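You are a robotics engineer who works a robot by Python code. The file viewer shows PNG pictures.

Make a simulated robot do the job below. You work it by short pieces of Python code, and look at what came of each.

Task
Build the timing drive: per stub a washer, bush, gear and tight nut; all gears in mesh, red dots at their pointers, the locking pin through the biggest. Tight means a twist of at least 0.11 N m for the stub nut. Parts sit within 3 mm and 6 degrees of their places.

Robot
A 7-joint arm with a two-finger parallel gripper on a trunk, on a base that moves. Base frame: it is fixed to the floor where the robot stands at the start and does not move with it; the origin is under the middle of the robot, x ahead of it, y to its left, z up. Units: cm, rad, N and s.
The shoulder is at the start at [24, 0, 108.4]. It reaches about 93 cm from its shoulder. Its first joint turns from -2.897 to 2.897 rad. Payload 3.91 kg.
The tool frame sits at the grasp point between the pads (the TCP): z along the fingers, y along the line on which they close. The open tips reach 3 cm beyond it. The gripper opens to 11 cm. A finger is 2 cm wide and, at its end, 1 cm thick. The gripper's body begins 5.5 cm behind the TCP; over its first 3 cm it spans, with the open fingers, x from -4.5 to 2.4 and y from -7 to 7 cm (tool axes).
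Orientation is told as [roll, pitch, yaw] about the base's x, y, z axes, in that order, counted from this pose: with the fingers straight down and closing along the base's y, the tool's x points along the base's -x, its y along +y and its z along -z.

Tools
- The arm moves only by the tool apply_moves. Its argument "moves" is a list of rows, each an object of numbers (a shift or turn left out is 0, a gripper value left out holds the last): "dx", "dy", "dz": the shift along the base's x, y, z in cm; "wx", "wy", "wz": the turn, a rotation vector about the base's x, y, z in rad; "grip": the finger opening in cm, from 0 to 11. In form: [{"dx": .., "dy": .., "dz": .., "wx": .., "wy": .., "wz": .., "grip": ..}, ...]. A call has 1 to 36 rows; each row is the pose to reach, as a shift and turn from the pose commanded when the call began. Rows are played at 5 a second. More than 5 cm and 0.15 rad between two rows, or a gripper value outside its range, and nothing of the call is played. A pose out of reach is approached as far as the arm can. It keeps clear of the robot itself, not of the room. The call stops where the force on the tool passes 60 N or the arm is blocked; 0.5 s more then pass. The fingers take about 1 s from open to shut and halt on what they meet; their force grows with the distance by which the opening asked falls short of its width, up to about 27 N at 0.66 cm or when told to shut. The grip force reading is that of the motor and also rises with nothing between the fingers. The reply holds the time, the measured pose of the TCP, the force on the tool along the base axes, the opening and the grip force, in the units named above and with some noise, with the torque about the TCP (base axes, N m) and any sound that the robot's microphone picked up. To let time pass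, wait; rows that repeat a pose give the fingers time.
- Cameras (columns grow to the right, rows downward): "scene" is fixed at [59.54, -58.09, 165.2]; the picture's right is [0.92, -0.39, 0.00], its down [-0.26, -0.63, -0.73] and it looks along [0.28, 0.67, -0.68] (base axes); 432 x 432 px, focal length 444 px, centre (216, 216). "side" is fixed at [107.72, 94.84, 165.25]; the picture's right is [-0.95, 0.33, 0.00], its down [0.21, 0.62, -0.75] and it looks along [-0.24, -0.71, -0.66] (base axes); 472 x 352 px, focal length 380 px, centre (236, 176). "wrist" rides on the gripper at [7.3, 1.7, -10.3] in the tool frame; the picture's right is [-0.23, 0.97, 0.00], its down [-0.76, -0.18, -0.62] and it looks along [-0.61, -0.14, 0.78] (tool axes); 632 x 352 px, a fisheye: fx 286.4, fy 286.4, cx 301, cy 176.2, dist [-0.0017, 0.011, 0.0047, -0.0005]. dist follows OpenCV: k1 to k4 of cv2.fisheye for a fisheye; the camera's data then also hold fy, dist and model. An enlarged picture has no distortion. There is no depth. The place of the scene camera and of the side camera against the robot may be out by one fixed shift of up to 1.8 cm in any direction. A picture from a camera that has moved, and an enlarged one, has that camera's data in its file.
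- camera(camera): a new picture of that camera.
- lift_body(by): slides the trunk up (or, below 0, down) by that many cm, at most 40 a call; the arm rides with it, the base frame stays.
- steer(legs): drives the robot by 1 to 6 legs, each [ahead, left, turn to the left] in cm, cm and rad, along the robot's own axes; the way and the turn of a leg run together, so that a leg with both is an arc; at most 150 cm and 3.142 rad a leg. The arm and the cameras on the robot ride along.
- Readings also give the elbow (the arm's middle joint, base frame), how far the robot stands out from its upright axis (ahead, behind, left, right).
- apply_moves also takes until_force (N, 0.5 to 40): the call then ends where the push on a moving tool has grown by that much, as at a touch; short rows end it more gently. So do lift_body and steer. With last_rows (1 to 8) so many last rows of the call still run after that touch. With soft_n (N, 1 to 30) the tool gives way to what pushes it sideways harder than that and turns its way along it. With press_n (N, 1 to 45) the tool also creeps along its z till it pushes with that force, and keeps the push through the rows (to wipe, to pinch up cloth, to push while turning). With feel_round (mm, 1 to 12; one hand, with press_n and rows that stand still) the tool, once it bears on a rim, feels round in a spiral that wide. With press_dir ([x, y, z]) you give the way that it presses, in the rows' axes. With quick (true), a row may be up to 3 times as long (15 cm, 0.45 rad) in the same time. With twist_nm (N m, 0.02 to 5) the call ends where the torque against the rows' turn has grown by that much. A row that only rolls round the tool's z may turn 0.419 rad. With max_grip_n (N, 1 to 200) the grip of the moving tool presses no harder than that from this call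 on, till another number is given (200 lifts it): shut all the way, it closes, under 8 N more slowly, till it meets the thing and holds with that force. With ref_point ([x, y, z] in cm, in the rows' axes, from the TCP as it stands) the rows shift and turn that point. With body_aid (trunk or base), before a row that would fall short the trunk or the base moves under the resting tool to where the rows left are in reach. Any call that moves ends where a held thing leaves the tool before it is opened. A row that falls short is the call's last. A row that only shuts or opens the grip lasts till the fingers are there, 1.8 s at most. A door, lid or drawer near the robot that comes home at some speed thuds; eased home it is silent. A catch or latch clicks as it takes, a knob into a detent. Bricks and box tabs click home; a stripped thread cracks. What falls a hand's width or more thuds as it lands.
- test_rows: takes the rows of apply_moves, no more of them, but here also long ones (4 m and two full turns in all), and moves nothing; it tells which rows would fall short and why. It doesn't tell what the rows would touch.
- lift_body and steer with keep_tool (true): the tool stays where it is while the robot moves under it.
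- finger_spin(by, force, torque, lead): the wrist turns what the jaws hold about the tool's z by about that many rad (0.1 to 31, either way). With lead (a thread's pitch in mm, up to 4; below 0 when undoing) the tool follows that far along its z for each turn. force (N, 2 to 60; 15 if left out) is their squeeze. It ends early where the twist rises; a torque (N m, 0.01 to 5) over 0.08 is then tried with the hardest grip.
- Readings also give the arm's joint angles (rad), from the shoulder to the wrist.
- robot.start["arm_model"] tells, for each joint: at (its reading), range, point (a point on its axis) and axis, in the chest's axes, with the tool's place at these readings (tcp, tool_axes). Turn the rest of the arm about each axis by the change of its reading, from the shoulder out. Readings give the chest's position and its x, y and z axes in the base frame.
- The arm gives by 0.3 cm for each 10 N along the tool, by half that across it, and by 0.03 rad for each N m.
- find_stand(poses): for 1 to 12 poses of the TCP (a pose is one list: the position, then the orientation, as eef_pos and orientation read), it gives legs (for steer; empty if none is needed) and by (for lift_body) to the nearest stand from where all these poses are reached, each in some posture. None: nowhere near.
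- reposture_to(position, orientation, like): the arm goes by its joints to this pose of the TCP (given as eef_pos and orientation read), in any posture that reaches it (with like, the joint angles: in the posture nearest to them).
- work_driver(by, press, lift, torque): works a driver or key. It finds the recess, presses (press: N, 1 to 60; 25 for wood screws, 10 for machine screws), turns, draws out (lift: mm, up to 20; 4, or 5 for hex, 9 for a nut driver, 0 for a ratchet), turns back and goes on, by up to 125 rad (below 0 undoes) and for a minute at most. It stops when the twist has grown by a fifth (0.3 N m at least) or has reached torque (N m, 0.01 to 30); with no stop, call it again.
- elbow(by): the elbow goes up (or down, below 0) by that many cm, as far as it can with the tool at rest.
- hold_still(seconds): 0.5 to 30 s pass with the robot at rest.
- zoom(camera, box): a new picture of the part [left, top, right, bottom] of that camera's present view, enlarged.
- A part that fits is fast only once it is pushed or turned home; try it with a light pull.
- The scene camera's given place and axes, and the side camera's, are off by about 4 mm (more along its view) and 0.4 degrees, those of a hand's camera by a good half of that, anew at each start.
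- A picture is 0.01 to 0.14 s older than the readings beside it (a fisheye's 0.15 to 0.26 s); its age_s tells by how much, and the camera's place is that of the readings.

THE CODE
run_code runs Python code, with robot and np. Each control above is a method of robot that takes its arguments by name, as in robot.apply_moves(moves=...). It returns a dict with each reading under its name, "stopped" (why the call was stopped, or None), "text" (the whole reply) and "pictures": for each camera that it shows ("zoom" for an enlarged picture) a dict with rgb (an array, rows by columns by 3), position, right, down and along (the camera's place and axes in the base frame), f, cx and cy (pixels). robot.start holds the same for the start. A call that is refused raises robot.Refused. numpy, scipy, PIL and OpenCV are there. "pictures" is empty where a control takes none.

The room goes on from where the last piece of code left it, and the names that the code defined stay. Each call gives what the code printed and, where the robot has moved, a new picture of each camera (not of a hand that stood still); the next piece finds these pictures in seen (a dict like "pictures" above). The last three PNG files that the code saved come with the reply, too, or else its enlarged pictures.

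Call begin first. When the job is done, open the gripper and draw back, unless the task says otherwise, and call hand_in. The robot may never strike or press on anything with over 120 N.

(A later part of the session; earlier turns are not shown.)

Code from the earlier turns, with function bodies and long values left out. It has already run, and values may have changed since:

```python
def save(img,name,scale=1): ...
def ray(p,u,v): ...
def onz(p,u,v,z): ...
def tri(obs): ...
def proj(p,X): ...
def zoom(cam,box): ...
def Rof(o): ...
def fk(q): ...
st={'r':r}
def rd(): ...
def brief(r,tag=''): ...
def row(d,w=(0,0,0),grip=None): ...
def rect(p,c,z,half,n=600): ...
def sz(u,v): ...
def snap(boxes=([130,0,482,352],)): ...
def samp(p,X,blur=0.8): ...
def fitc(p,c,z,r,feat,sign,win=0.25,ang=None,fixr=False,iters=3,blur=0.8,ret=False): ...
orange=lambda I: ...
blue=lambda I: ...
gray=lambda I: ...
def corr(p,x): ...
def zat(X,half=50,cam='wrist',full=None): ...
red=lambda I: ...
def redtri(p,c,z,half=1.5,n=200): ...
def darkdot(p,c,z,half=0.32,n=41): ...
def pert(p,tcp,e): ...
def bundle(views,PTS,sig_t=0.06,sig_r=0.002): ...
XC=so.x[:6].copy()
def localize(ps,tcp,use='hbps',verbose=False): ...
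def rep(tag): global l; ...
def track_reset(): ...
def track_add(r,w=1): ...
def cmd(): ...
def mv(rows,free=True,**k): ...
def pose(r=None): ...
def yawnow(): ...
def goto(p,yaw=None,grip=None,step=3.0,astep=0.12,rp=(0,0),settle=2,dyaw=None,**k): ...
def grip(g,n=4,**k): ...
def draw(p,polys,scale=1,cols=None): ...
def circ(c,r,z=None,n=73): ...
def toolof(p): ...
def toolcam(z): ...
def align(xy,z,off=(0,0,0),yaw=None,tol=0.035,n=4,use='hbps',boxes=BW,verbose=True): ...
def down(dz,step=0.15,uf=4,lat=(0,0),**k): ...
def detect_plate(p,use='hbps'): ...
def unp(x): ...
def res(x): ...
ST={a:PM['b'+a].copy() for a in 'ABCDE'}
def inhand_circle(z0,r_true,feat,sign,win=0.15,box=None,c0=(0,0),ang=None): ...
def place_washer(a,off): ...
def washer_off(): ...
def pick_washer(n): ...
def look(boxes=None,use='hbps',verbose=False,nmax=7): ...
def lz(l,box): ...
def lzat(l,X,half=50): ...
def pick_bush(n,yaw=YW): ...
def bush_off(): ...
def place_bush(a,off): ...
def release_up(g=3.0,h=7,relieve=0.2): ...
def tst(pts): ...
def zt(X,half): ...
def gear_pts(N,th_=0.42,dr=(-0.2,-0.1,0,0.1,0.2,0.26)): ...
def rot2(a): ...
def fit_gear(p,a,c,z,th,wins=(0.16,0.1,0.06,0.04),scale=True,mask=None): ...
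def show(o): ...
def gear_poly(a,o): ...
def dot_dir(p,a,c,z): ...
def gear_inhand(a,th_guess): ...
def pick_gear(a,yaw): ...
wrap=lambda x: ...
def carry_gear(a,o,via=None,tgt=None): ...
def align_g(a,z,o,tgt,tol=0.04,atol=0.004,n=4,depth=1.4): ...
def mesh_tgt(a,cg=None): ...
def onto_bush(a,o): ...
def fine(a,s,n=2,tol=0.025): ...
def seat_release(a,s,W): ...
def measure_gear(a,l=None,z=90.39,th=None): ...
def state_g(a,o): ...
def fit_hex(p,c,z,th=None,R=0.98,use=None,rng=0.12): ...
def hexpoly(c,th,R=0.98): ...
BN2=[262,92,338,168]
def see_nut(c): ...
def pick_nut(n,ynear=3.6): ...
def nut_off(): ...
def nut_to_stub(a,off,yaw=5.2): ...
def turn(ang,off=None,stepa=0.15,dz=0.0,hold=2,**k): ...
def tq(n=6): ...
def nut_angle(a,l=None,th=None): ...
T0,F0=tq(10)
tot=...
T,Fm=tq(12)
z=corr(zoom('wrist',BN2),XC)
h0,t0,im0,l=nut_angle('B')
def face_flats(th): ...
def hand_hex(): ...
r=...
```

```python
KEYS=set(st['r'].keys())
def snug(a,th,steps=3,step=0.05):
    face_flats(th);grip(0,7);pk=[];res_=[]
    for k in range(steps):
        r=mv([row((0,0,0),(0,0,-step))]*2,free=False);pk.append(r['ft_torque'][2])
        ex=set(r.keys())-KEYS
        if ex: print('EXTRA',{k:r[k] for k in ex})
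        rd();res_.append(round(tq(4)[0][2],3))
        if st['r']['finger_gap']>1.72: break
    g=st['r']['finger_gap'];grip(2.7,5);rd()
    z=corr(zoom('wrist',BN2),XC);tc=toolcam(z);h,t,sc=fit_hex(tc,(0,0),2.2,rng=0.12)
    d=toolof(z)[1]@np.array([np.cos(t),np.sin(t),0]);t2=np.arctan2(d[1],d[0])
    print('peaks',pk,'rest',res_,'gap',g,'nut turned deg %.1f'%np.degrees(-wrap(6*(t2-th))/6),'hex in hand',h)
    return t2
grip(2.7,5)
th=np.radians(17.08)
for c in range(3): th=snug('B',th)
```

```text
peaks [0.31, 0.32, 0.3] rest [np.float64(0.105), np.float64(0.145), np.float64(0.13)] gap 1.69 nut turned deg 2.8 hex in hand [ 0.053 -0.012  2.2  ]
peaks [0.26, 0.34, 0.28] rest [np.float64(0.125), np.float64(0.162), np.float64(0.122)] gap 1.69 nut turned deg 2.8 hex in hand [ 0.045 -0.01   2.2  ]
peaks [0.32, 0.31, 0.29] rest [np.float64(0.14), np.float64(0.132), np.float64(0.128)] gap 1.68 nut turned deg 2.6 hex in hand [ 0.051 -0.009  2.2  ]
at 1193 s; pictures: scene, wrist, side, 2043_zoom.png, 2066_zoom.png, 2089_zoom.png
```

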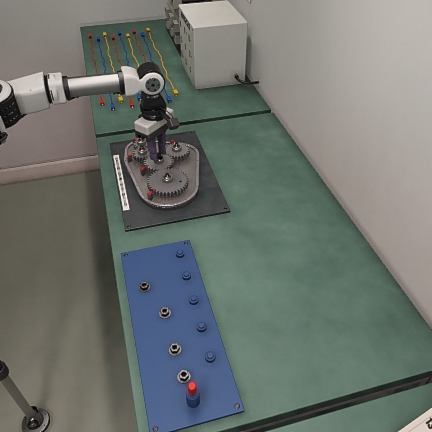

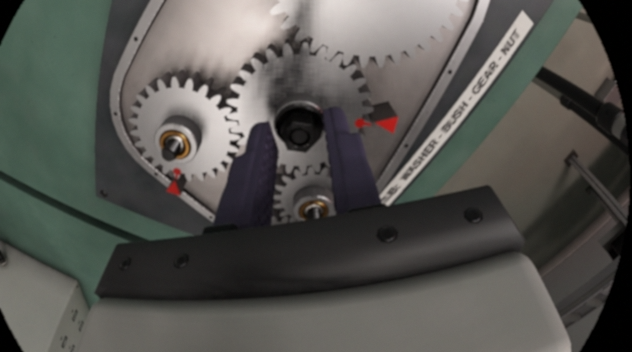

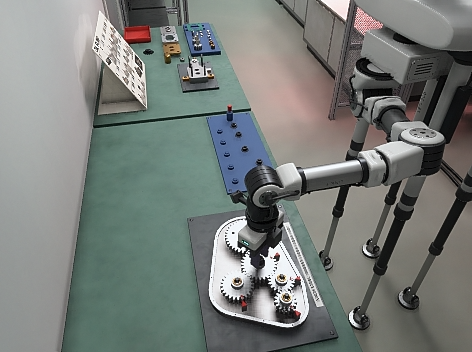

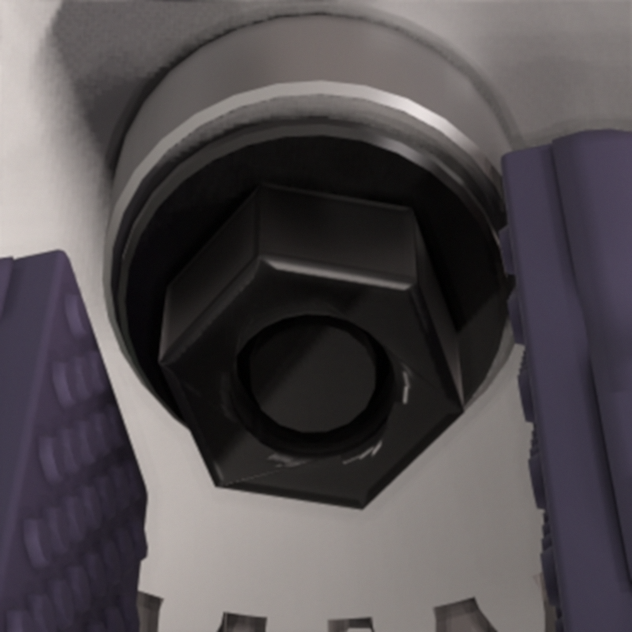

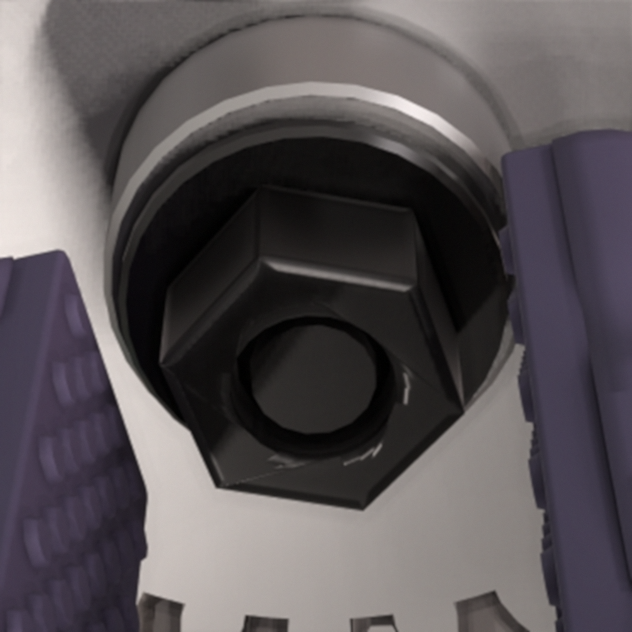

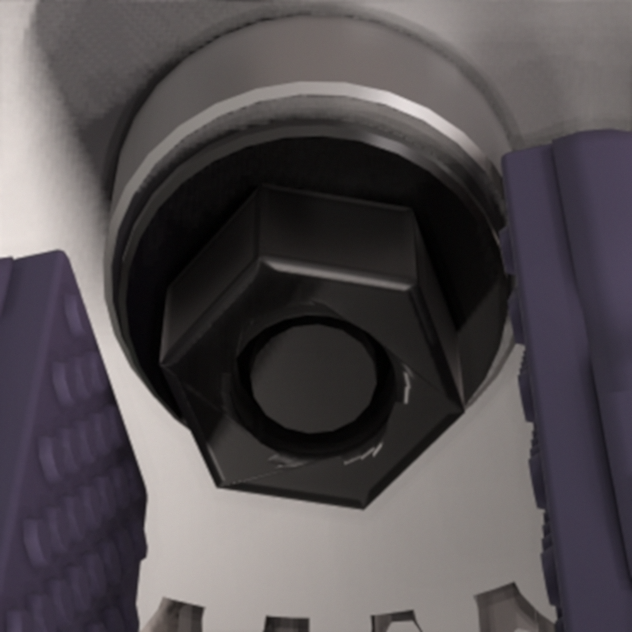

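```python
def rise(h=5):
    r=mv([row((0,0,h*k/4)) for k in (0.5,1,2,3,4,4)],until_force=8);assert not r['stopped'],r['text']
def nut_off():
    z=corr(zoom('wrist',BN2),XC);tc=toolcam(z)
    o=fitc(tc,(0,0),3.53,1.3,gray,0,win=0.25,ang=(-0.7,0.95),fixr=True)
    print('in hand flange',o)
    assert o[3]>70 and np.linalg.norm(o[0][:2])<0.25
    return np.array([o[0][0],-0.015,3.58]),draw(tc,[circ(o[0],1.3),hexpoly(o[0]-[0,0,1.18],0)])
def start_nut(a,off):
    S_=ST[a]
    goto([79,25,100],4.2);goto([S_[0],S_[1],100],5.2);goto([S_[0],S_[1],97.4],5.2)
    l=align(S_,97.4,off,n=2,tol=0.08)
    r=down(l['tcp'][2]-96.6,0.2,uf=4);assert not r['stopped']
    l=align(S_,96.6,off,n=4,tol=0.04)
    r=down(l['tcp'][2]-95.5,0.04,uf=5);brief(r,'touch')
    l=look(nmax=5);pt=l['tcp']+l['R']@off;print('tcp',l['tcp'],'nut-stub',pt[:2]-S_[:2],'bottom z',pt[2],st['r']['mean force'])
    return l,pt[2]
def thread_nut(a,off):
    for k in range(2):
        r=turn(-2.2,off,press_n=4,twist_nm=0.12);brief(r,'turn')
        assert not r['stopped'],r['text']
    l=look(nmax=5);pt=l['tcp']+l['R']@off;print('  tcp',l['tcp'],'tcp-stub',l['tcp'][:2]-ST[a][:2],'bottom z',pt[2],st['r']['mean force'])
    r=mv([row((0,0,0.1)),row((0,0,0.2))]+[row((0,0,0.25))]*3,free=False,until_force=9);r=rd();fz=r['mean force'][2];print('pull',r['mean force'])
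    assert fz<-1.5,'thread has not caught'
    r=mv([row((0,0,0.03*fz))]*3,free=False)
    return l
def spin_nut(a):
    tot=0
    for k in range(4):
        r=robot.finger_spin(by=25 if k==0 else 8,force=15,torque=0.2,lead=1.5);st['r']=r;track_reset();tot+=r['fingers rolled']
        ex=set(r.keys())-KEYS;print({k:r[k] for k in ex},r['stopped'],r['eef_pos'],r['orientation'],r['mean force'])
        if r['stopped']: break
    h,t,im,l=nut_angle(a);print('total',tot,'tcp',l['tcp'],l['tcp'][:2]-ST[a][:2],'hex',h,np.degrees(t)%60)
    return t,im,l
rise()
goto([80,25,100],3.6)
im=pick_nut('N4')
offN,im2=nut_off()
l,zb=start_nut('A',offN)
save(np.hstack([im,im2,lz(l,BN2)['rgb']]),'a.png')
```

```text
nut (array([69.788,  4.706, 86.8  ]), np.float64(1.2987281670893447), 0.004491877216100226, 98) hex [69.75   4.741 87.85 ] 52.53306152906429 477 cam-cmd [-0.027 -0.083 -0.059]
nut (array([69.847,  4.562, 86.8  ]), np.float64(1.3113008980006573), 0.004490376570403409, 94) hex [69.882  4.524 87.85 ] 52.64752583001226 578 cam-cmd [ 0.084 -0.166  0.066]
at nut pos [69.82, 4.89, 90.13] ori [-0.004, -0.001, -2.229] F [-0.5, 0.1, 0.9] [-0.2, -0.26, -0.55] T [-0.04, 0.02, 0.0] gap 3.2 gf 0.1 stop None
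grip pos [69.82, 4.89, 90.14] ori [-0.004, -0.001, -2.229] F [-0.5, 0.5, -0.2] [0.0, 0.14, -0.07] T [-0.01, -0.01, 0.01] gap 1.66 gf 23.7 stop None
in hand flange (array([-0.005, -0.035,  3.53 ]), 1.3, 0.0026877314080122616, 100)
  err [ 0.183  0.104 -0.065] 8 [0.007 0.006 0.006] tilt [2.56  3.941]
  err [-0.074 -0.003 -0.064] 8 [0.007 0.006 0.006] tilt [2.69  4.328]
  err [-0.09   0.002  0.119] 8 [0.007 0.006 0.006] tilt [2.931 3.685]
  err [ 0.003 -0.026 -0.005] 8 [0.007 0.006 0.006] tilt [2.533 5.094]
touch pos [85.53, 35.16, 95.7] ori [0.002, 0.001, -1.081] F [0.1, -0.8, 2.5] [0.32, -0.09, 2.43] T [-0.06, 0.04, -0.03] gap 1.66 gf 23.0 stop None
tcp [85.56  35.102 95.645] nut-stub [ 0.052 -0.04 ] bottom z 92.06461113538813 [0.83, -0.14, 2.11]
at 1228 s; pictures: scene, wrist, side, a.png
```

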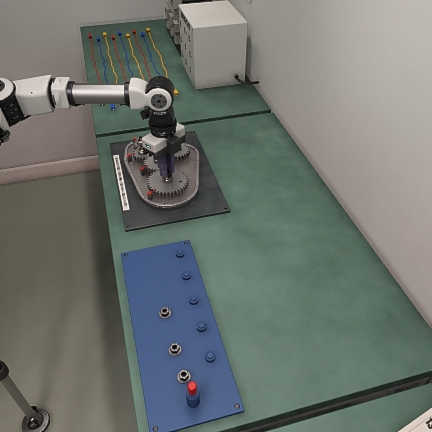

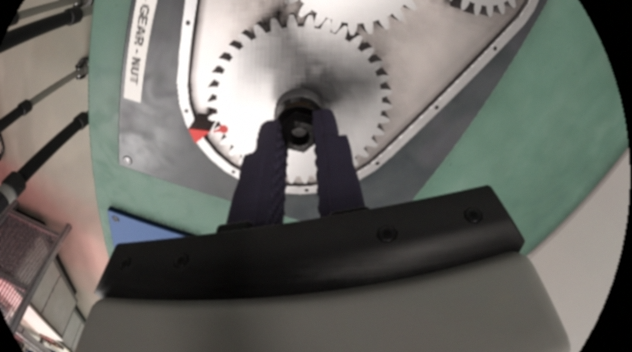

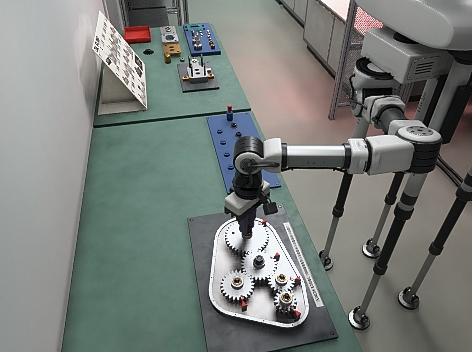

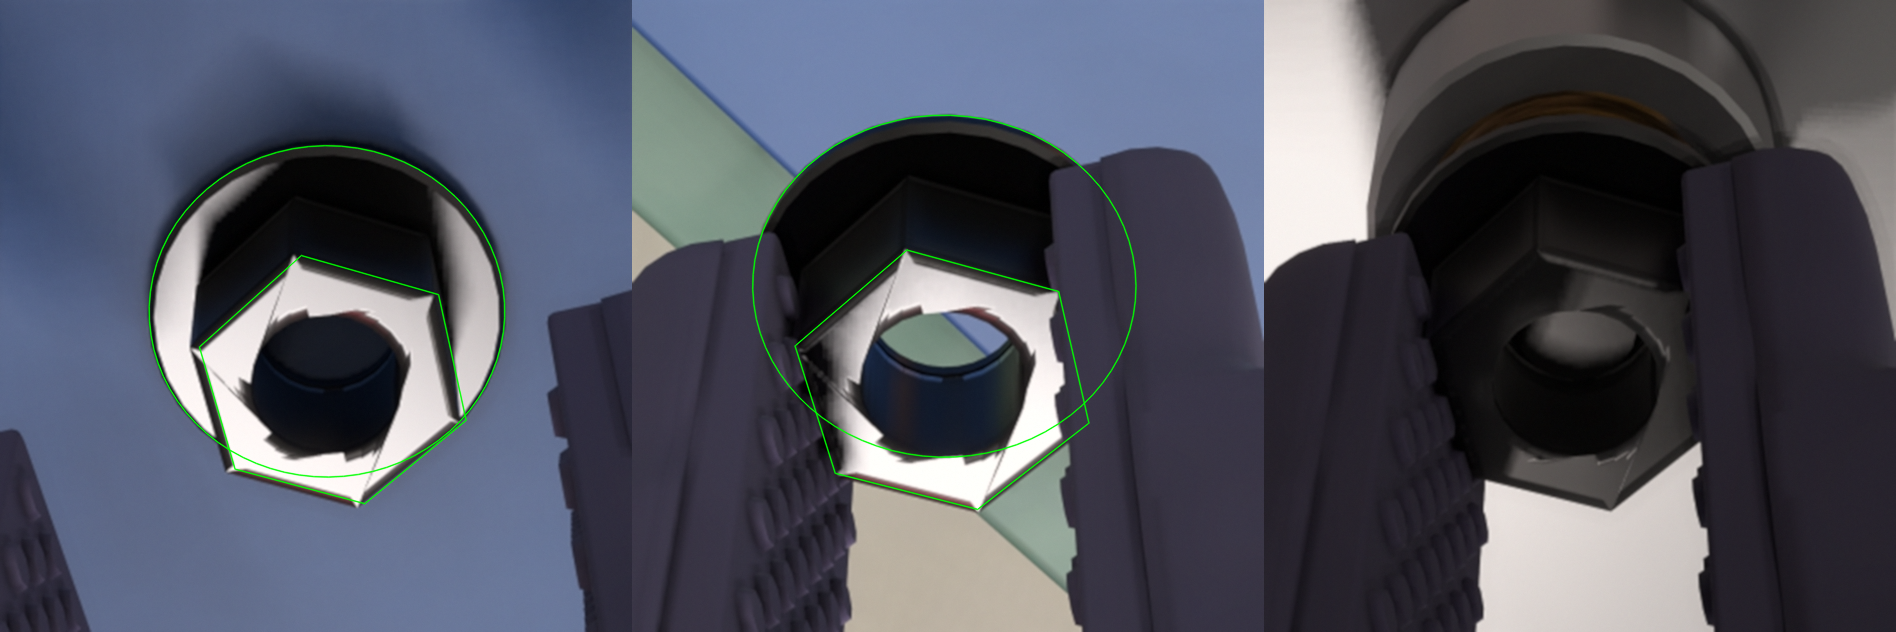

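```python
def tighten(a,th):
    face_flats(th);grip(0,7);log=[]
    for k in range(30):
        r=mv([row((0,0,-0.0012),(0,0,-0.05))]*2,free=False);pk=r['ft_torque'][2]
        ex=set(r.keys())-KEYS
        if ex: print('EXTRA',{k:r[k] for k in ex})
        rd();T,Fm=tq(3);log.append((pk,round(float(T[2]),2),st['r']['finger_gap']))
        if st['r']['finger_gap']>=log[0][2]+0.05 or st['r']['joint angles'][6]>2.8: break
    print('steps',len(log),log)
    grip(2.7,5);rd()
    z=corr(zoom('wrist',BN2),XC);tc=toolcam(z);h,t,sc=fit_hex(tc,(0,0),2.2,rng=0.12)
    d=toolof(z)[1]@np.array([np.cos(t),np.sin(t),0]);th=np.arctan2(d[1],d[0])
    for c in range(2): th=snug(a,th)
    return th
assert 91.95<zb<92.25
thread_nut('A',offN)
th,im,l=spin_nut('A')
print(st['r']['joint angles'])
save(im,'a.png')
```

```text
turn pos [85.47, 35.32, 95.57] ori [-0.001, -0.001, 3.005] F [-3.5, 0.4, 2.5] [-2.57, 1.01, 3.05] T [0.0, -0.01, -0.01] gap 1.66 gf 23.4 stop None
turn pos [85.55, 35.31, 95.59] ori [0.0, -0.002, 0.803] F [3.6, 1.9, 2.5] [1.86, 2.88, 4.11] T [0.15, -0.07, 0.02] gap 1.66 gf 23.6 stop None
  tcp [85.53  35.204 95.518] tcp-stub [0.029 0.069] bottom z 91.93784765096649 [3.52, 1.99, 2.53]
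pull [4.08, 1.48, -1.27]
Traceback (most recent call last):
  File "code75", line 17, in <module>
    thread_nut('A',offN)
    ~~~~~~~~~~^^^^^^^^^^
  File "code74", line 25, in thread_nut
    assert fz<-1.5,'thread has not caught'
           ^^^^^^^
AssertionError: thread has not caught
at 1237 s; pictures: scene, wrist, side, 2165_zoom.png, 2166_zoom.png, 2167_zoom.png
```

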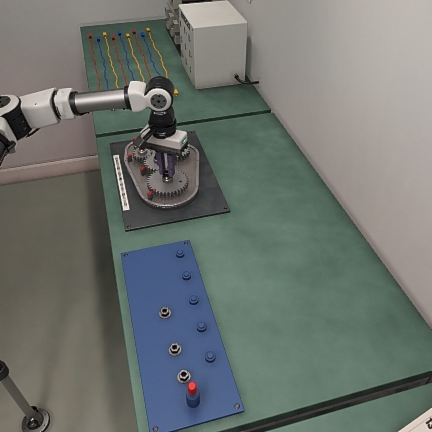

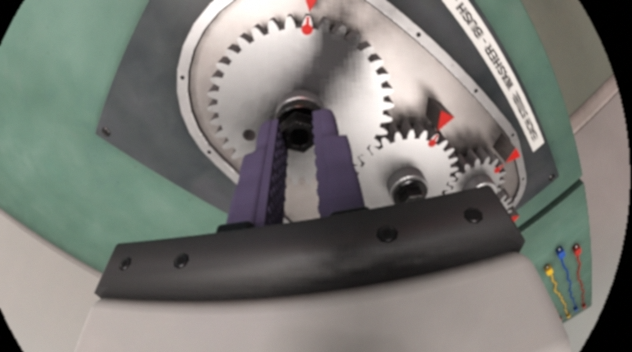

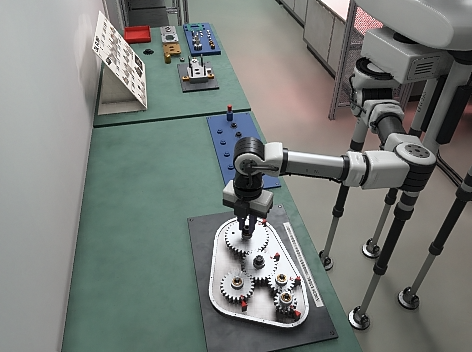

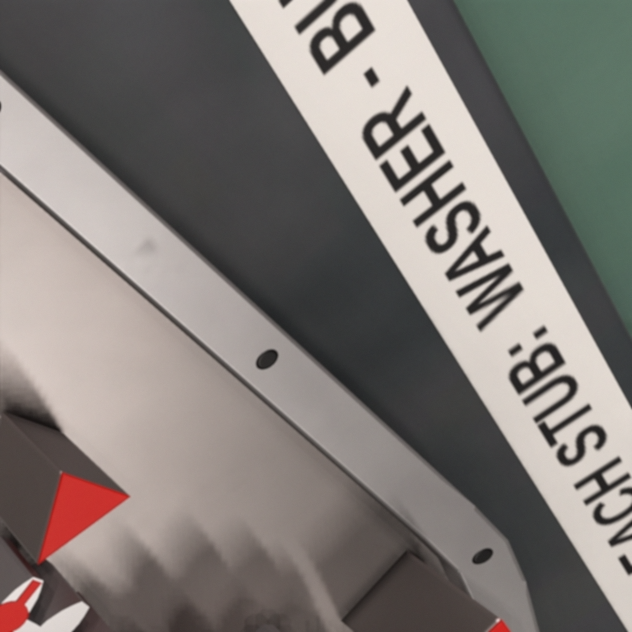

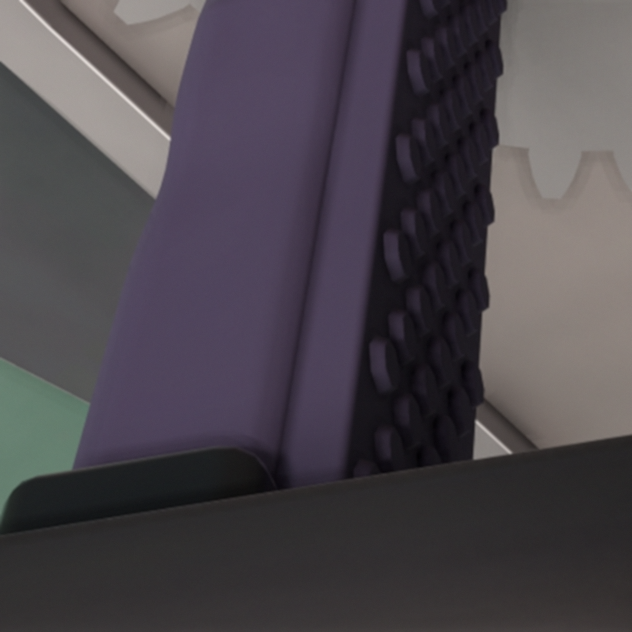

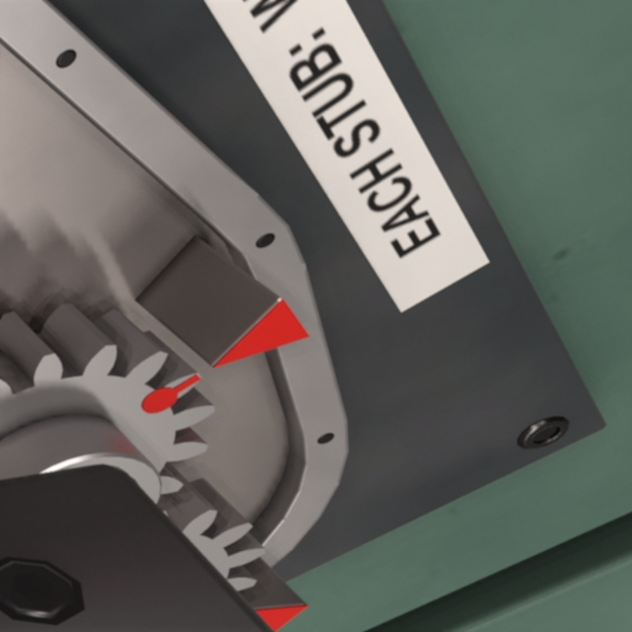

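```python
def pull_test():
    for k in range(3):
        r=rd();f=np.array(r['mean force'])
        if f[2]<-3: break
        mv([row((0.012*f[0],0.012*f[1],0.14))]*3,free=False)
    r=rd();f=np.array(r['mean force']);print('pull',f,r['eef_pos'])
    assert f[2]<-2.5,'thread has not caught'
    mv([row((0.012*f[0],0.012*f[1],0.03*f[2]))]*3,free=False);print(rd()['mean force'])
def thread_nut(a,off):
    for k in range(2):
        r=turn(-2.2,off,press_n=4,twist_nm=0.12);brief(r,'turn')
        assert not r['stopped'],r['text']
    l=look(nmax=5);pt=l['tcp']+l['R']@off;print('  tcp',l['tcp'],'tcp-stub',l['tcp'][:2]-ST[a][:2],'bottom z',pt[2],st['r']['mean force'])
    mv([row((0,0,0.1)),row((0,0,0.2))]+[row((0,0,0.25))]*3,free=False,until_force=9)
    pull_test()
    return l
pull_test()
th,im,l=spin_nut('A')
print(st['r']['joint angles'])
save(im,'a.png')
```

```text
pull [ 1.11  2.9  -6.09] [85.55, 35.3, 95.59]
[1.43, 2.73, -2.17]
{'fingers rolled': 19.548, 'strokes': 7} None [85.37, 35.22, 95.22] [0.003, -0.006, 0.097] [0.11, -0.29, 0.11]
{'fingers rolled': 7.994, 'strokes': 5} None [85.4, 35.07, 95.04] [-0.019, -0.014, 1.53] [-0.01, 0.24, -0.01]
{'fingers rolled': 4.503, 'strokes': 4} the twist at the wrist rose to the torque asked for [85.4, 35.21, 95.06] [-0.006, -0.016, 1.052] [0.03, 0.11, -0.11]
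total 32.045 tcp [85.458 35.124 95.012] [-0.043 -0.011] hex [85.511 35.168 92.78 ] 3.342299600939294
[-1.306, 1.758, 1.56, 1.682, 1.4, 1.553, 1.703]
at 1383 s; pictures: scene, wrist, side, a.png
```

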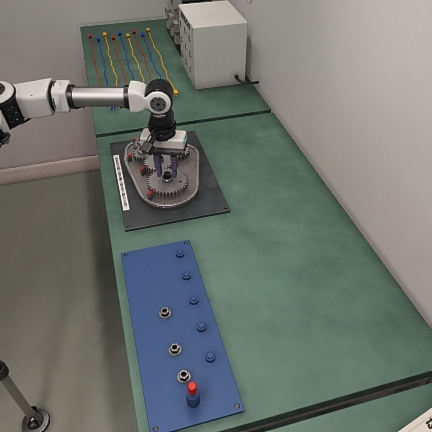

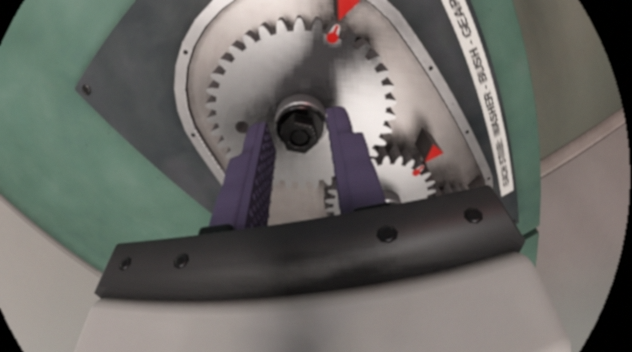

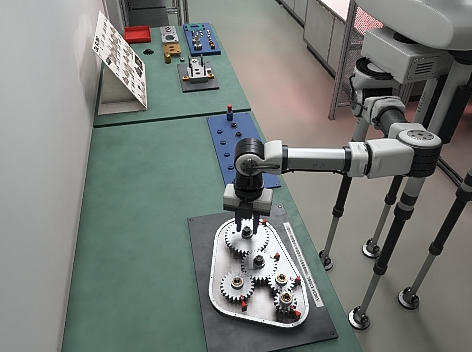

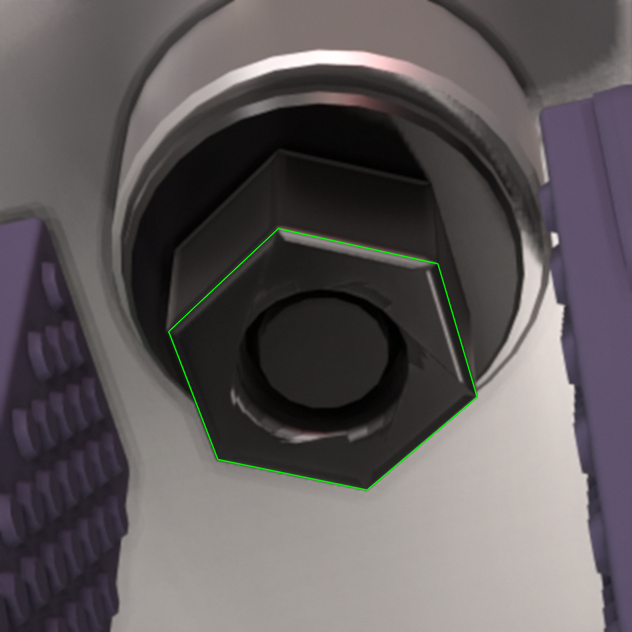

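```python
def relevel(a,yaw=3.2):
    grip(2.8,3)
    goto([*ST[a][:2],95.08],yaw,until_force=6)
    l=align(ST[a],95.08,(0.0,-0.015,2.5),n=3,tol=0.05)
    h,t,im,l=nut_angle(a,l);print('hex',h[:2]-ST[a][:2],np.degrees(t)%60)
    return t,im
th,im=relevel('A')
th=tighten('A',th)
h,t,im2,l=nut_angle('A');print(h[:2]-ST['A'][:2])
save(np.hstack([im,im2]),'a.png')
```

```text
err [-0.103  0.106  0.052] 5 [0.007 0.008 0.01 ] tilt [-3.474  2.461]
  err [0.027 0.055 0.077] 7 [0.006 0.008 0.009] tilt [-5.652  2.53 ]
  err [0.024 0.061 0.079] 7 [0.006 0.007 0.009] tilt [-5.681  2.507]
hex [ 0.008 -0.011] 3.52011794821802
steps 17 [(0.23, 0.08, 1.62), (0.26, 0.07, 1.62), (0.24, 0.11, 1.62), (0.24, 0.07, 1.62), (0.28, 0.1, 1.62), (0.28, 0.08, 1.63), (0.26, 0.1, 1.63), (0.24, 0.12, 1.63), (0.29, 0.11, 1.63), (0.27, 0.1, 1.63), (0.35, 0.1, 1.63), (0.28, 0.09, 1.63), (0.29, 0.11, 1.63), (0.28, 0.12, 1.63), (0.33, 0.13, 1.63), (0.21, 0.13, 1.64), (0.25, 0.13, 1.7)]
peaks [0.31, 0.35, 0.33] rest [np.float64(0.145), np.float64(0.13), np.float64(0.14)] gap 1.66 nut turned deg 3.1 hex in hand [ 0.044 -0.016  2.2  ]
peaks [0.27, 0.29, 0.33] rest [np.float64(0.1), np.float64(0.142), np.float64(0.12)] gap 1.67 nut turned deg 2.5 hex in hand [ 0.12  -0.004  2.2  ]
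[0.007 0.017]
at 1470 s; pictures: scene, wrist, side, a.png
```

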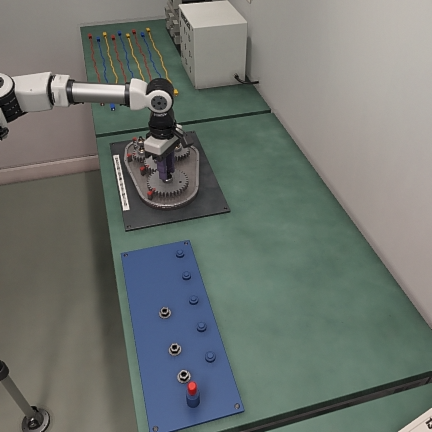

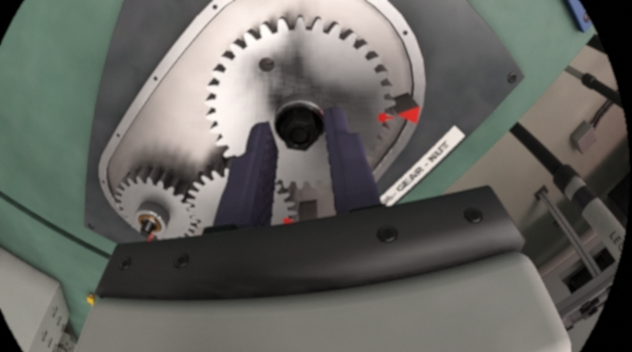

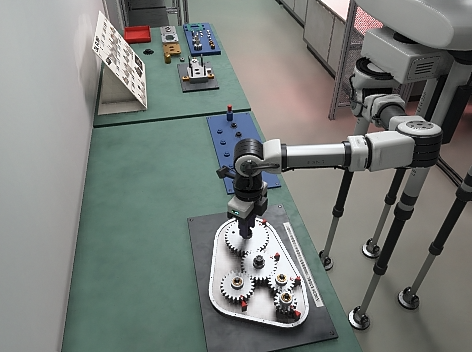

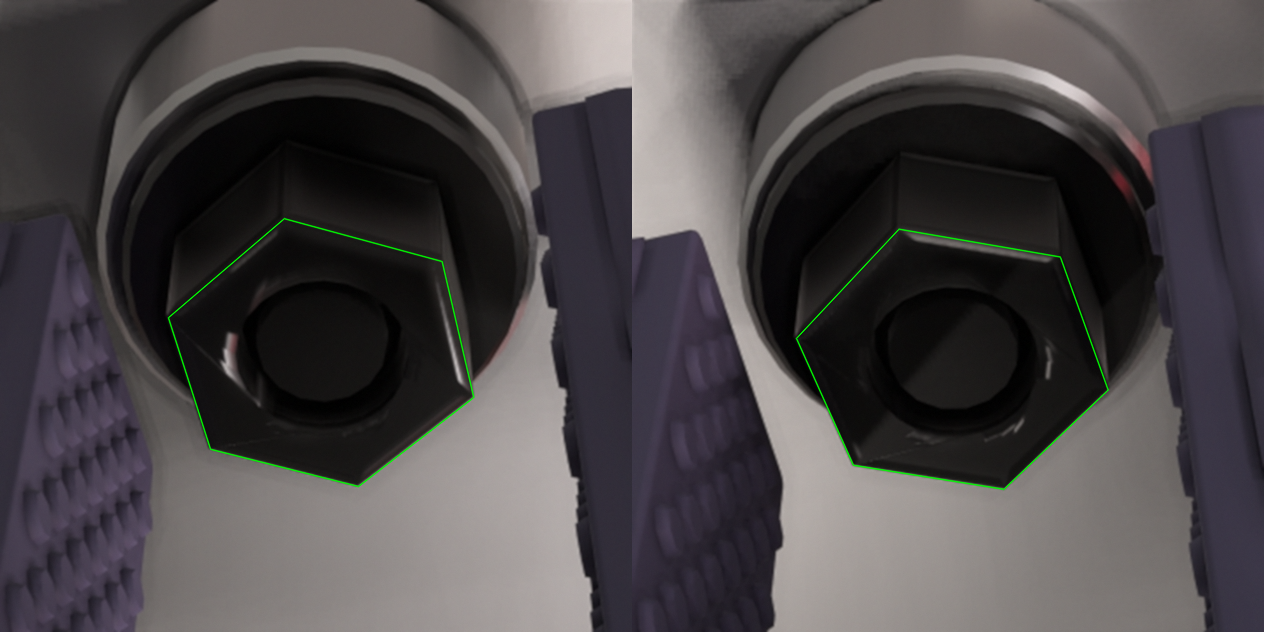

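```python
for c in range(2): th=snug('A',th)
rise()
goto([80,25,100],3.6)
im=pick_nut('N3')
offN,im2=nut_off()
l,zb=start_nut('C',offN)
save(np.hstack([im,im2,lz(l,BN2)['rgb']]),'a.png')
assert 91.95<zb<92.25
l=thread_nut('C',offN)
```

```text
peaks [0.33, 0.33, 0.34] rest [np.float64(0.112), np.float64(0.152), np.float64(0.105)] gap 1.67 nut turned deg 2.6 hex in hand [0.136 0.003 2.2  ]
peaks [0.29, 0.36, 0.3] rest [np.float64(0.148), np.float64(0.138), np.float64(0.13)] gap 1.68 nut turned deg 2.8 hex in hand [ 0.094 -0.079  2.2  ]
nut (array([71.995, -3.607, 86.8  ]), np.float64(1.302812071769341), 0.0046564118166432245, 97) hex [72.031 -3.654 87.85 ] 27.46693966910853 560 cam-cmd [-0.016 -0.015 -0.085]
nut (array([71.79 , -3.532, 86.8  ]), np.float64(1.3025678600255153), 0.004806486485927852, 96) hex [71.827 -3.581 87.85 ] 27.32173143708308 566 cam-cmd [-0.146  0.039 -0.085]
at nut pos [71.88, -3.53, 90.3] ori [-0.003, 0.001, -2.666] F [-1.2, -0.7, 0.3] [0.06, -0.01, 0.03] T [0.0, -0.01, 0.03] gap 3.19 gf 0.0 stop None
grip pos [71.91, -3.49, 90.3] ori [-0.002, 0.001, -2.663] F [0.6, -0.4, 0.0] [0.21, -0.09, -0.14] T [0.01, 0.02, -0.03] gap 1.62 gf 23.7 stop None
in hand flange (array([-0.052, -0.031,  3.53 ]), 1.3, 0.0029484323295616566, 100)
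  err [-0.102  0.011 -0.027] 10 [0.008 0.006 0.009] tilt [-2.458  5.043]
  err [-0.005 -0.041 -0.032] 9 [0.008 0.006 0.009] tilt [-1.652  4.385]
  err [-0.008  0.048  0.079] 9 [0.007 0.006 0.009] tilt [-1.506  4.081]
  err [ 0.048 -0.091  0.089] 9 [0.007 0.006 0.009] tilt [-1.477  4.048]
  err [-0.008  0.052  0.098] 9 [0.007 0.005 0.008] tilt [-1.751  4.556]
  err [-0.059 -0.04   0.111] 9 [0.007 0.006 0.009] tilt [-2.621  5.153]
touch pos [92.68, 48.27, 95.66] ori [0.002, 0.002, -1.08] F [3.2, -0.2, 2.3] [3.42, -0.04, 1.9] T [-0.04, -0.01, 0.0] gap 1.62 gf 23.6 stop None
tcp [92.675 48.228 95.681] nut-stub [ 0.036 -0.037] bottom z 92.10093998055616 [2.64, -0.27, 1.79]
turn pos [92.49, 48.15, 95.63] ori [-0.003, 0.003, 3.002] F [2.7, 2.1, 3.4] [3.02, 2.61, 4.16] T [0.01, 0.0, -0.01] gap 1.62 gf 23.7 stop None
turn pos [92.62, 48.27, 95.52] ori [-0.004, -0.003, 0.803] F [4.5, 1.4, 3.6] [5.19, 1.86, 4.18] T [0.07, -0.18, 0.04] gap 1.62 gf 23.9 stop None
  tcp [92.631 48.246 95.545] tcp-stub [-0.024  0.02 ] bottom z 91.96564218337231 [4.83, 1.99, 3.88]
pull [-1.16 -0.18 -5.51] [92.62, 48.27, 95.53]
[-0.28, -0.41, -0.68]
at 1546 s; pictures: scene, wrist, side, a.png
```

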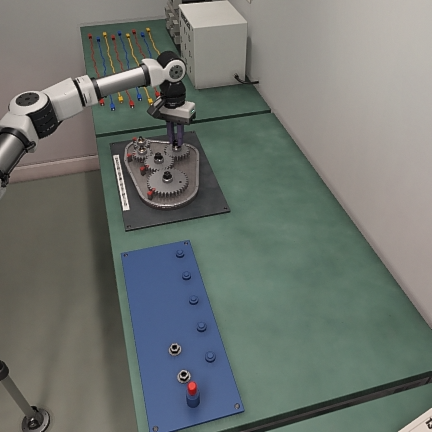

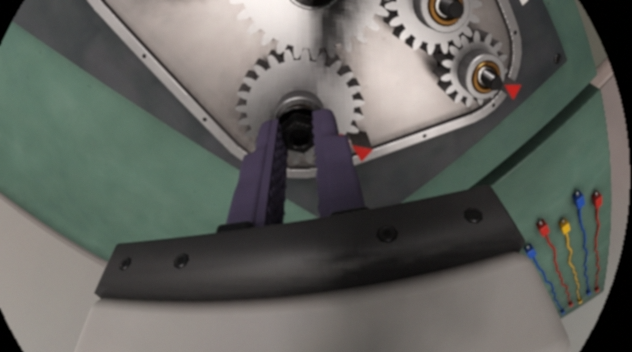

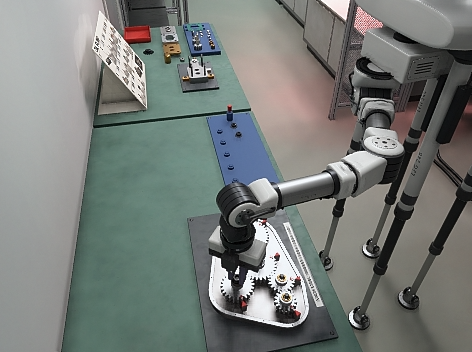

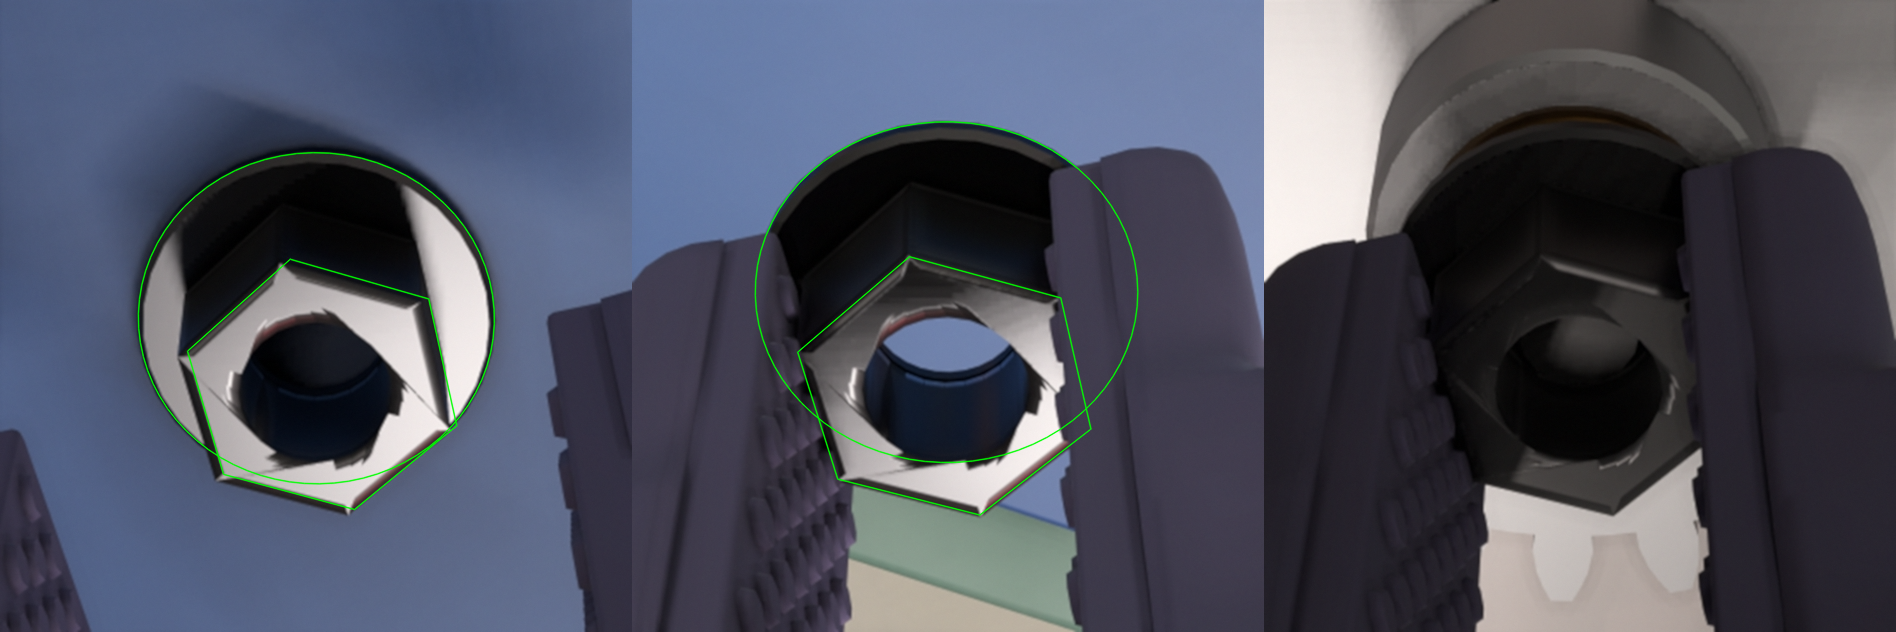

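```python
th,im,l=spin_nut('C')
th,im=relevel('C')
th=tighten('C',th)
th=snug('C',th)
h,t,im2,l=nut_angle('C');print(h[:2]-ST['C'][:2])
save(np.hstack([im,im2]),'a.png')
```

```text
{'fingers rolled': 19.024, 'strokes': 7} None [92.56, 48.24, 95.07] [-0.006, -0.004, 0.614] [0.06, -0.15, -0.28]
{'fingers rolled': 1.885, 'strokes': 3} the twist at the wrist rose to the torque asked for [92.56, 48.39, 95.04] [-0.003, 0.005, 1.849] [0.1, -0.02, 0.04]
total 20.909000000000002 tcp [92.644 48.208 94.967] [-0.01  -0.018] hex [92.66  48.252 92.78 ] 57.805799239239974
  err [-0.096  0.151  0.093] 8 [0.005 0.005 0.006] tilt [3.524 0.857]
  err [ 0.056 -0.026  0.096] 7 [0.005 0.005 0.006] tilt [3.366 0.869]
  err [-0.037  0.021  0.09 ] 7 [0.005 0.006 0.007] tilt [4.248 0.962]
hex [-0.013  0.025] 57.47784269988749
steps 13 [(0.19, 0.1, 1.63), (0.27, 0.08, 1.62), (0.27, 0.08, 1.62), (0.22, 0.09, 1.62), (0.26, 0.07, 1.62), (0.26, 0.11, 1.62), (0.27, 0.06, 1.62), (0.33, 0.11, 1.62), (0.28, 0.11, 1.62), (0.3, 0.09, 1.63), (0.16, 0.15, 1.65), (0.33, 0.12, 1.66), (0.3, 0.11, 1.7)]
peaks [0.26, 0.16, 0.33] rest [np.float64(0.098), np.float64(0.12), np.float64(0.138)] gap 1.66 nut turned deg 4.6 hex in hand [-0.044 -0.01   2.2  ]
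peaks [0.27, 0.32, 0.32] rest [np.float64(0.105), np.float64(0.16), np.float64(0.112)] gap 1.67 nut turned deg 3.0 hex in hand [ 0.005 -0.01   2.2  ]
peaks [0.27, 0.35, 0.31] rest [np.float64(0.115), np.float64(0.14), np.float64(0.122)] gap 1.67 nut turned deg 3.0 hex in hand [-0.038 -0.061  2.2  ]
[-0.006  0.015]
at 1722 s; pictures: scene, wrist, side, a.png
```

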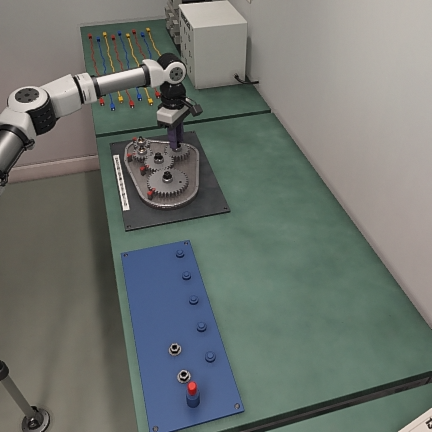

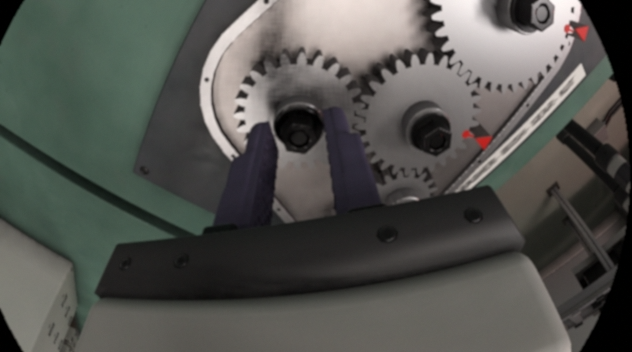

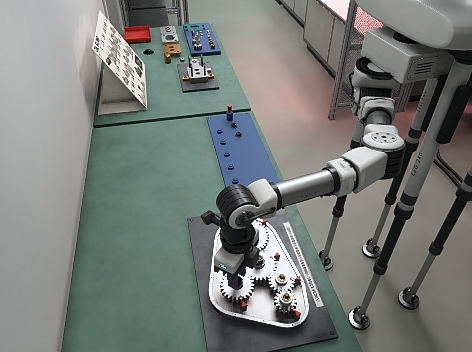

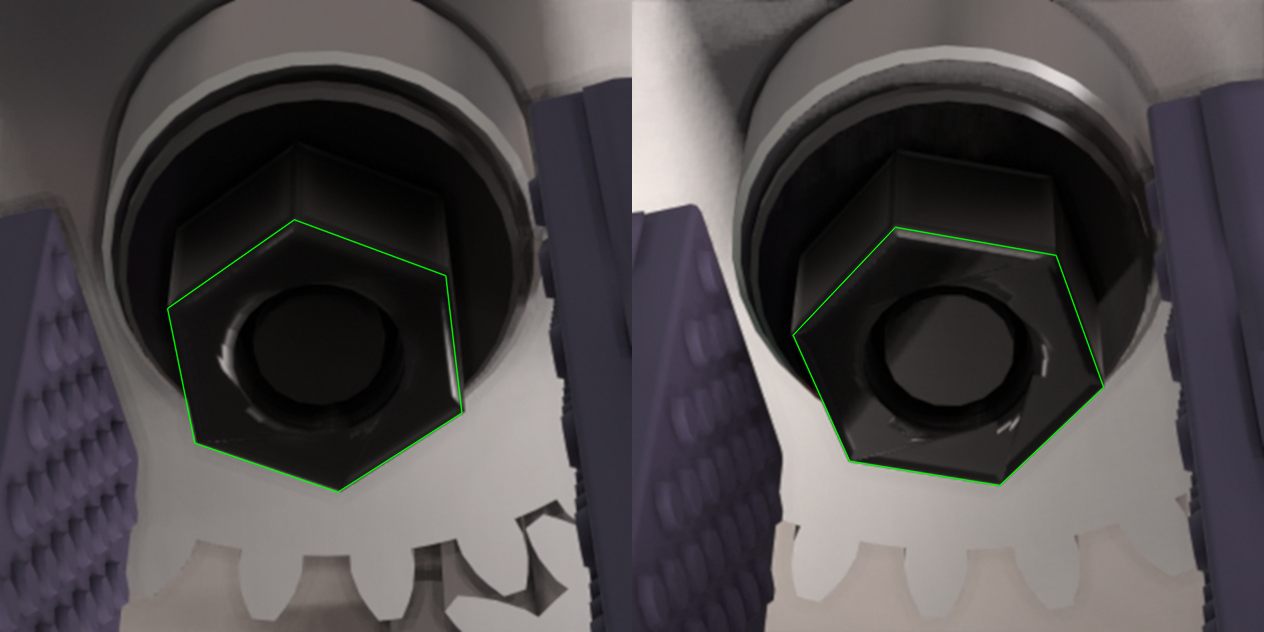

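```python
for c in range(2): th=snug('C',th)
rise()
goto([80,25,100],3.6)
im=pick_nut('N2')
offN,im2=nut_off()
l,zb=start_nut('D',offN)
save(np.hstack([im,im2,lz(l,BN2)['rgb']]),'a.png',0.7)
assert 91.95<zb<92.25
l=thread_nut('D',offN)
```

```text
peaks [0.25, 0.31, 0.29] rest [np.float64(0.115), np.float64(0.132), np.float64(0.12)] gap 1.68 nut turned deg 2.5 hex in hand [-0.016 -0.007  2.2  ]
peaks [0.25, 0.3, 0.35] rest [np.float64(0.143), np.float64(0.143), np.float64(0.13)] gap 1.67 nut turned deg 2.4 hex in hand [ 0.01  -0.007  2.2  ]
nut (array([ 71.234, -12.495,  86.8  ]), np.float64(1.292500601000443), 0.0042004242282978055, 96) hex [ 71.229 -12.577  87.85 ] 40.76684512405986 551 cam-cmd [ 0.211 -0.147 -0.05 ]
nut (array([ 71.159, -12.378,  86.8  ]), np.float64(1.304588864528972), 0.004102485565180558, 91) hex [ 71.196 -12.417  87.85 ] 40.55172947687113 597 cam-cmd [0.18  0.079 0.054]
at nut pos [71.09, -12.49, 90.27] ori [0.001, -0.005, -2.428] F [-0.4, -0.1, -0.1] [0.34, -0.22, -0.44] T [0.02, -0.03, -0.01] gap 3.15 gf 0.1 stop None
grip pos [71.1, -12.49, 90.26] ori [0.001, -0.005, -2.428] F [-0.9, 0.3, 0.2] [-0.08, 0.06, -0.05] T [0.03, -0.03, 0.0] gap 1.66 gf 23.4 stop None
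in hand flange (array([-0.04 , -0.031,  3.53 ]), 1.3, 0.00277681068125446, 100)
  err [ 0.046  0.007 -0.01 ] 8 [0.007 0.007 0.007] tilt [2.449 2.247]
  err [-0.102  0.07   0.041] 7 [0.006 0.007 0.007] tilt [ 1.997 -0.561]
  err [0.002 0.043 0.052] 8 [0.008 0.006 0.007] tilt [3.101 1.094]
  err [-0.046 -0.051  0.048] 8 [0.007 0.006 0.006] tilt [1.956 1.791]
  err [0.086 0.006 0.051] 8 [0.006 0.006 0.006] tilt [1.902 2.398]
touch pos [82.66, 50.71, 95.62] ori [0.004, -0.003, -1.081] F [-0.3, 0.3, -0.6]  T [-0.04, -0.07, 0.02] gap 1.66 gf 22.9 stop stopped in row 23: the force on the tool changed by as much as was asked; the commanded pose now lies on the row's line, as far along as the tool got
tcp [82.679 50.652 95.693] nut-stub [ 0.022 -0.01 ] bottom z 92.11290730383568 [2.49, -0.38, 0.29]
turn pos [82.68, 50.6, 95.74] ori [-0.002, 0.0, 3.008] F [2.9, 2.2, 4.9] [2.41, 2.14, 4.48] T [0.0, 0.06, 0.03] gap 1.66 gf 23.3 stop None
turn pos [82.68, 50.76, 95.57] ori [-0.001, -0.006, 0.8] F [3.9, 2.1, 1.8] [4.4, 2.02, 3.79] T [0.08, -0.17, 0.01] gap 1.66 gf 23.8 stop None
  tcp [82.674 50.639 95.563] tcp-stub [-0.009  0.028] bottom z 91.98306493752878 [4.39, 2.32, 2.39]
pull [-1.27 -0.86 -5.5 ] [82.7, 50.77, 95.58]
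[2.0, -1.03, -2.84]
at 1799 s; pictures: scene, wrist, side, a.png
```

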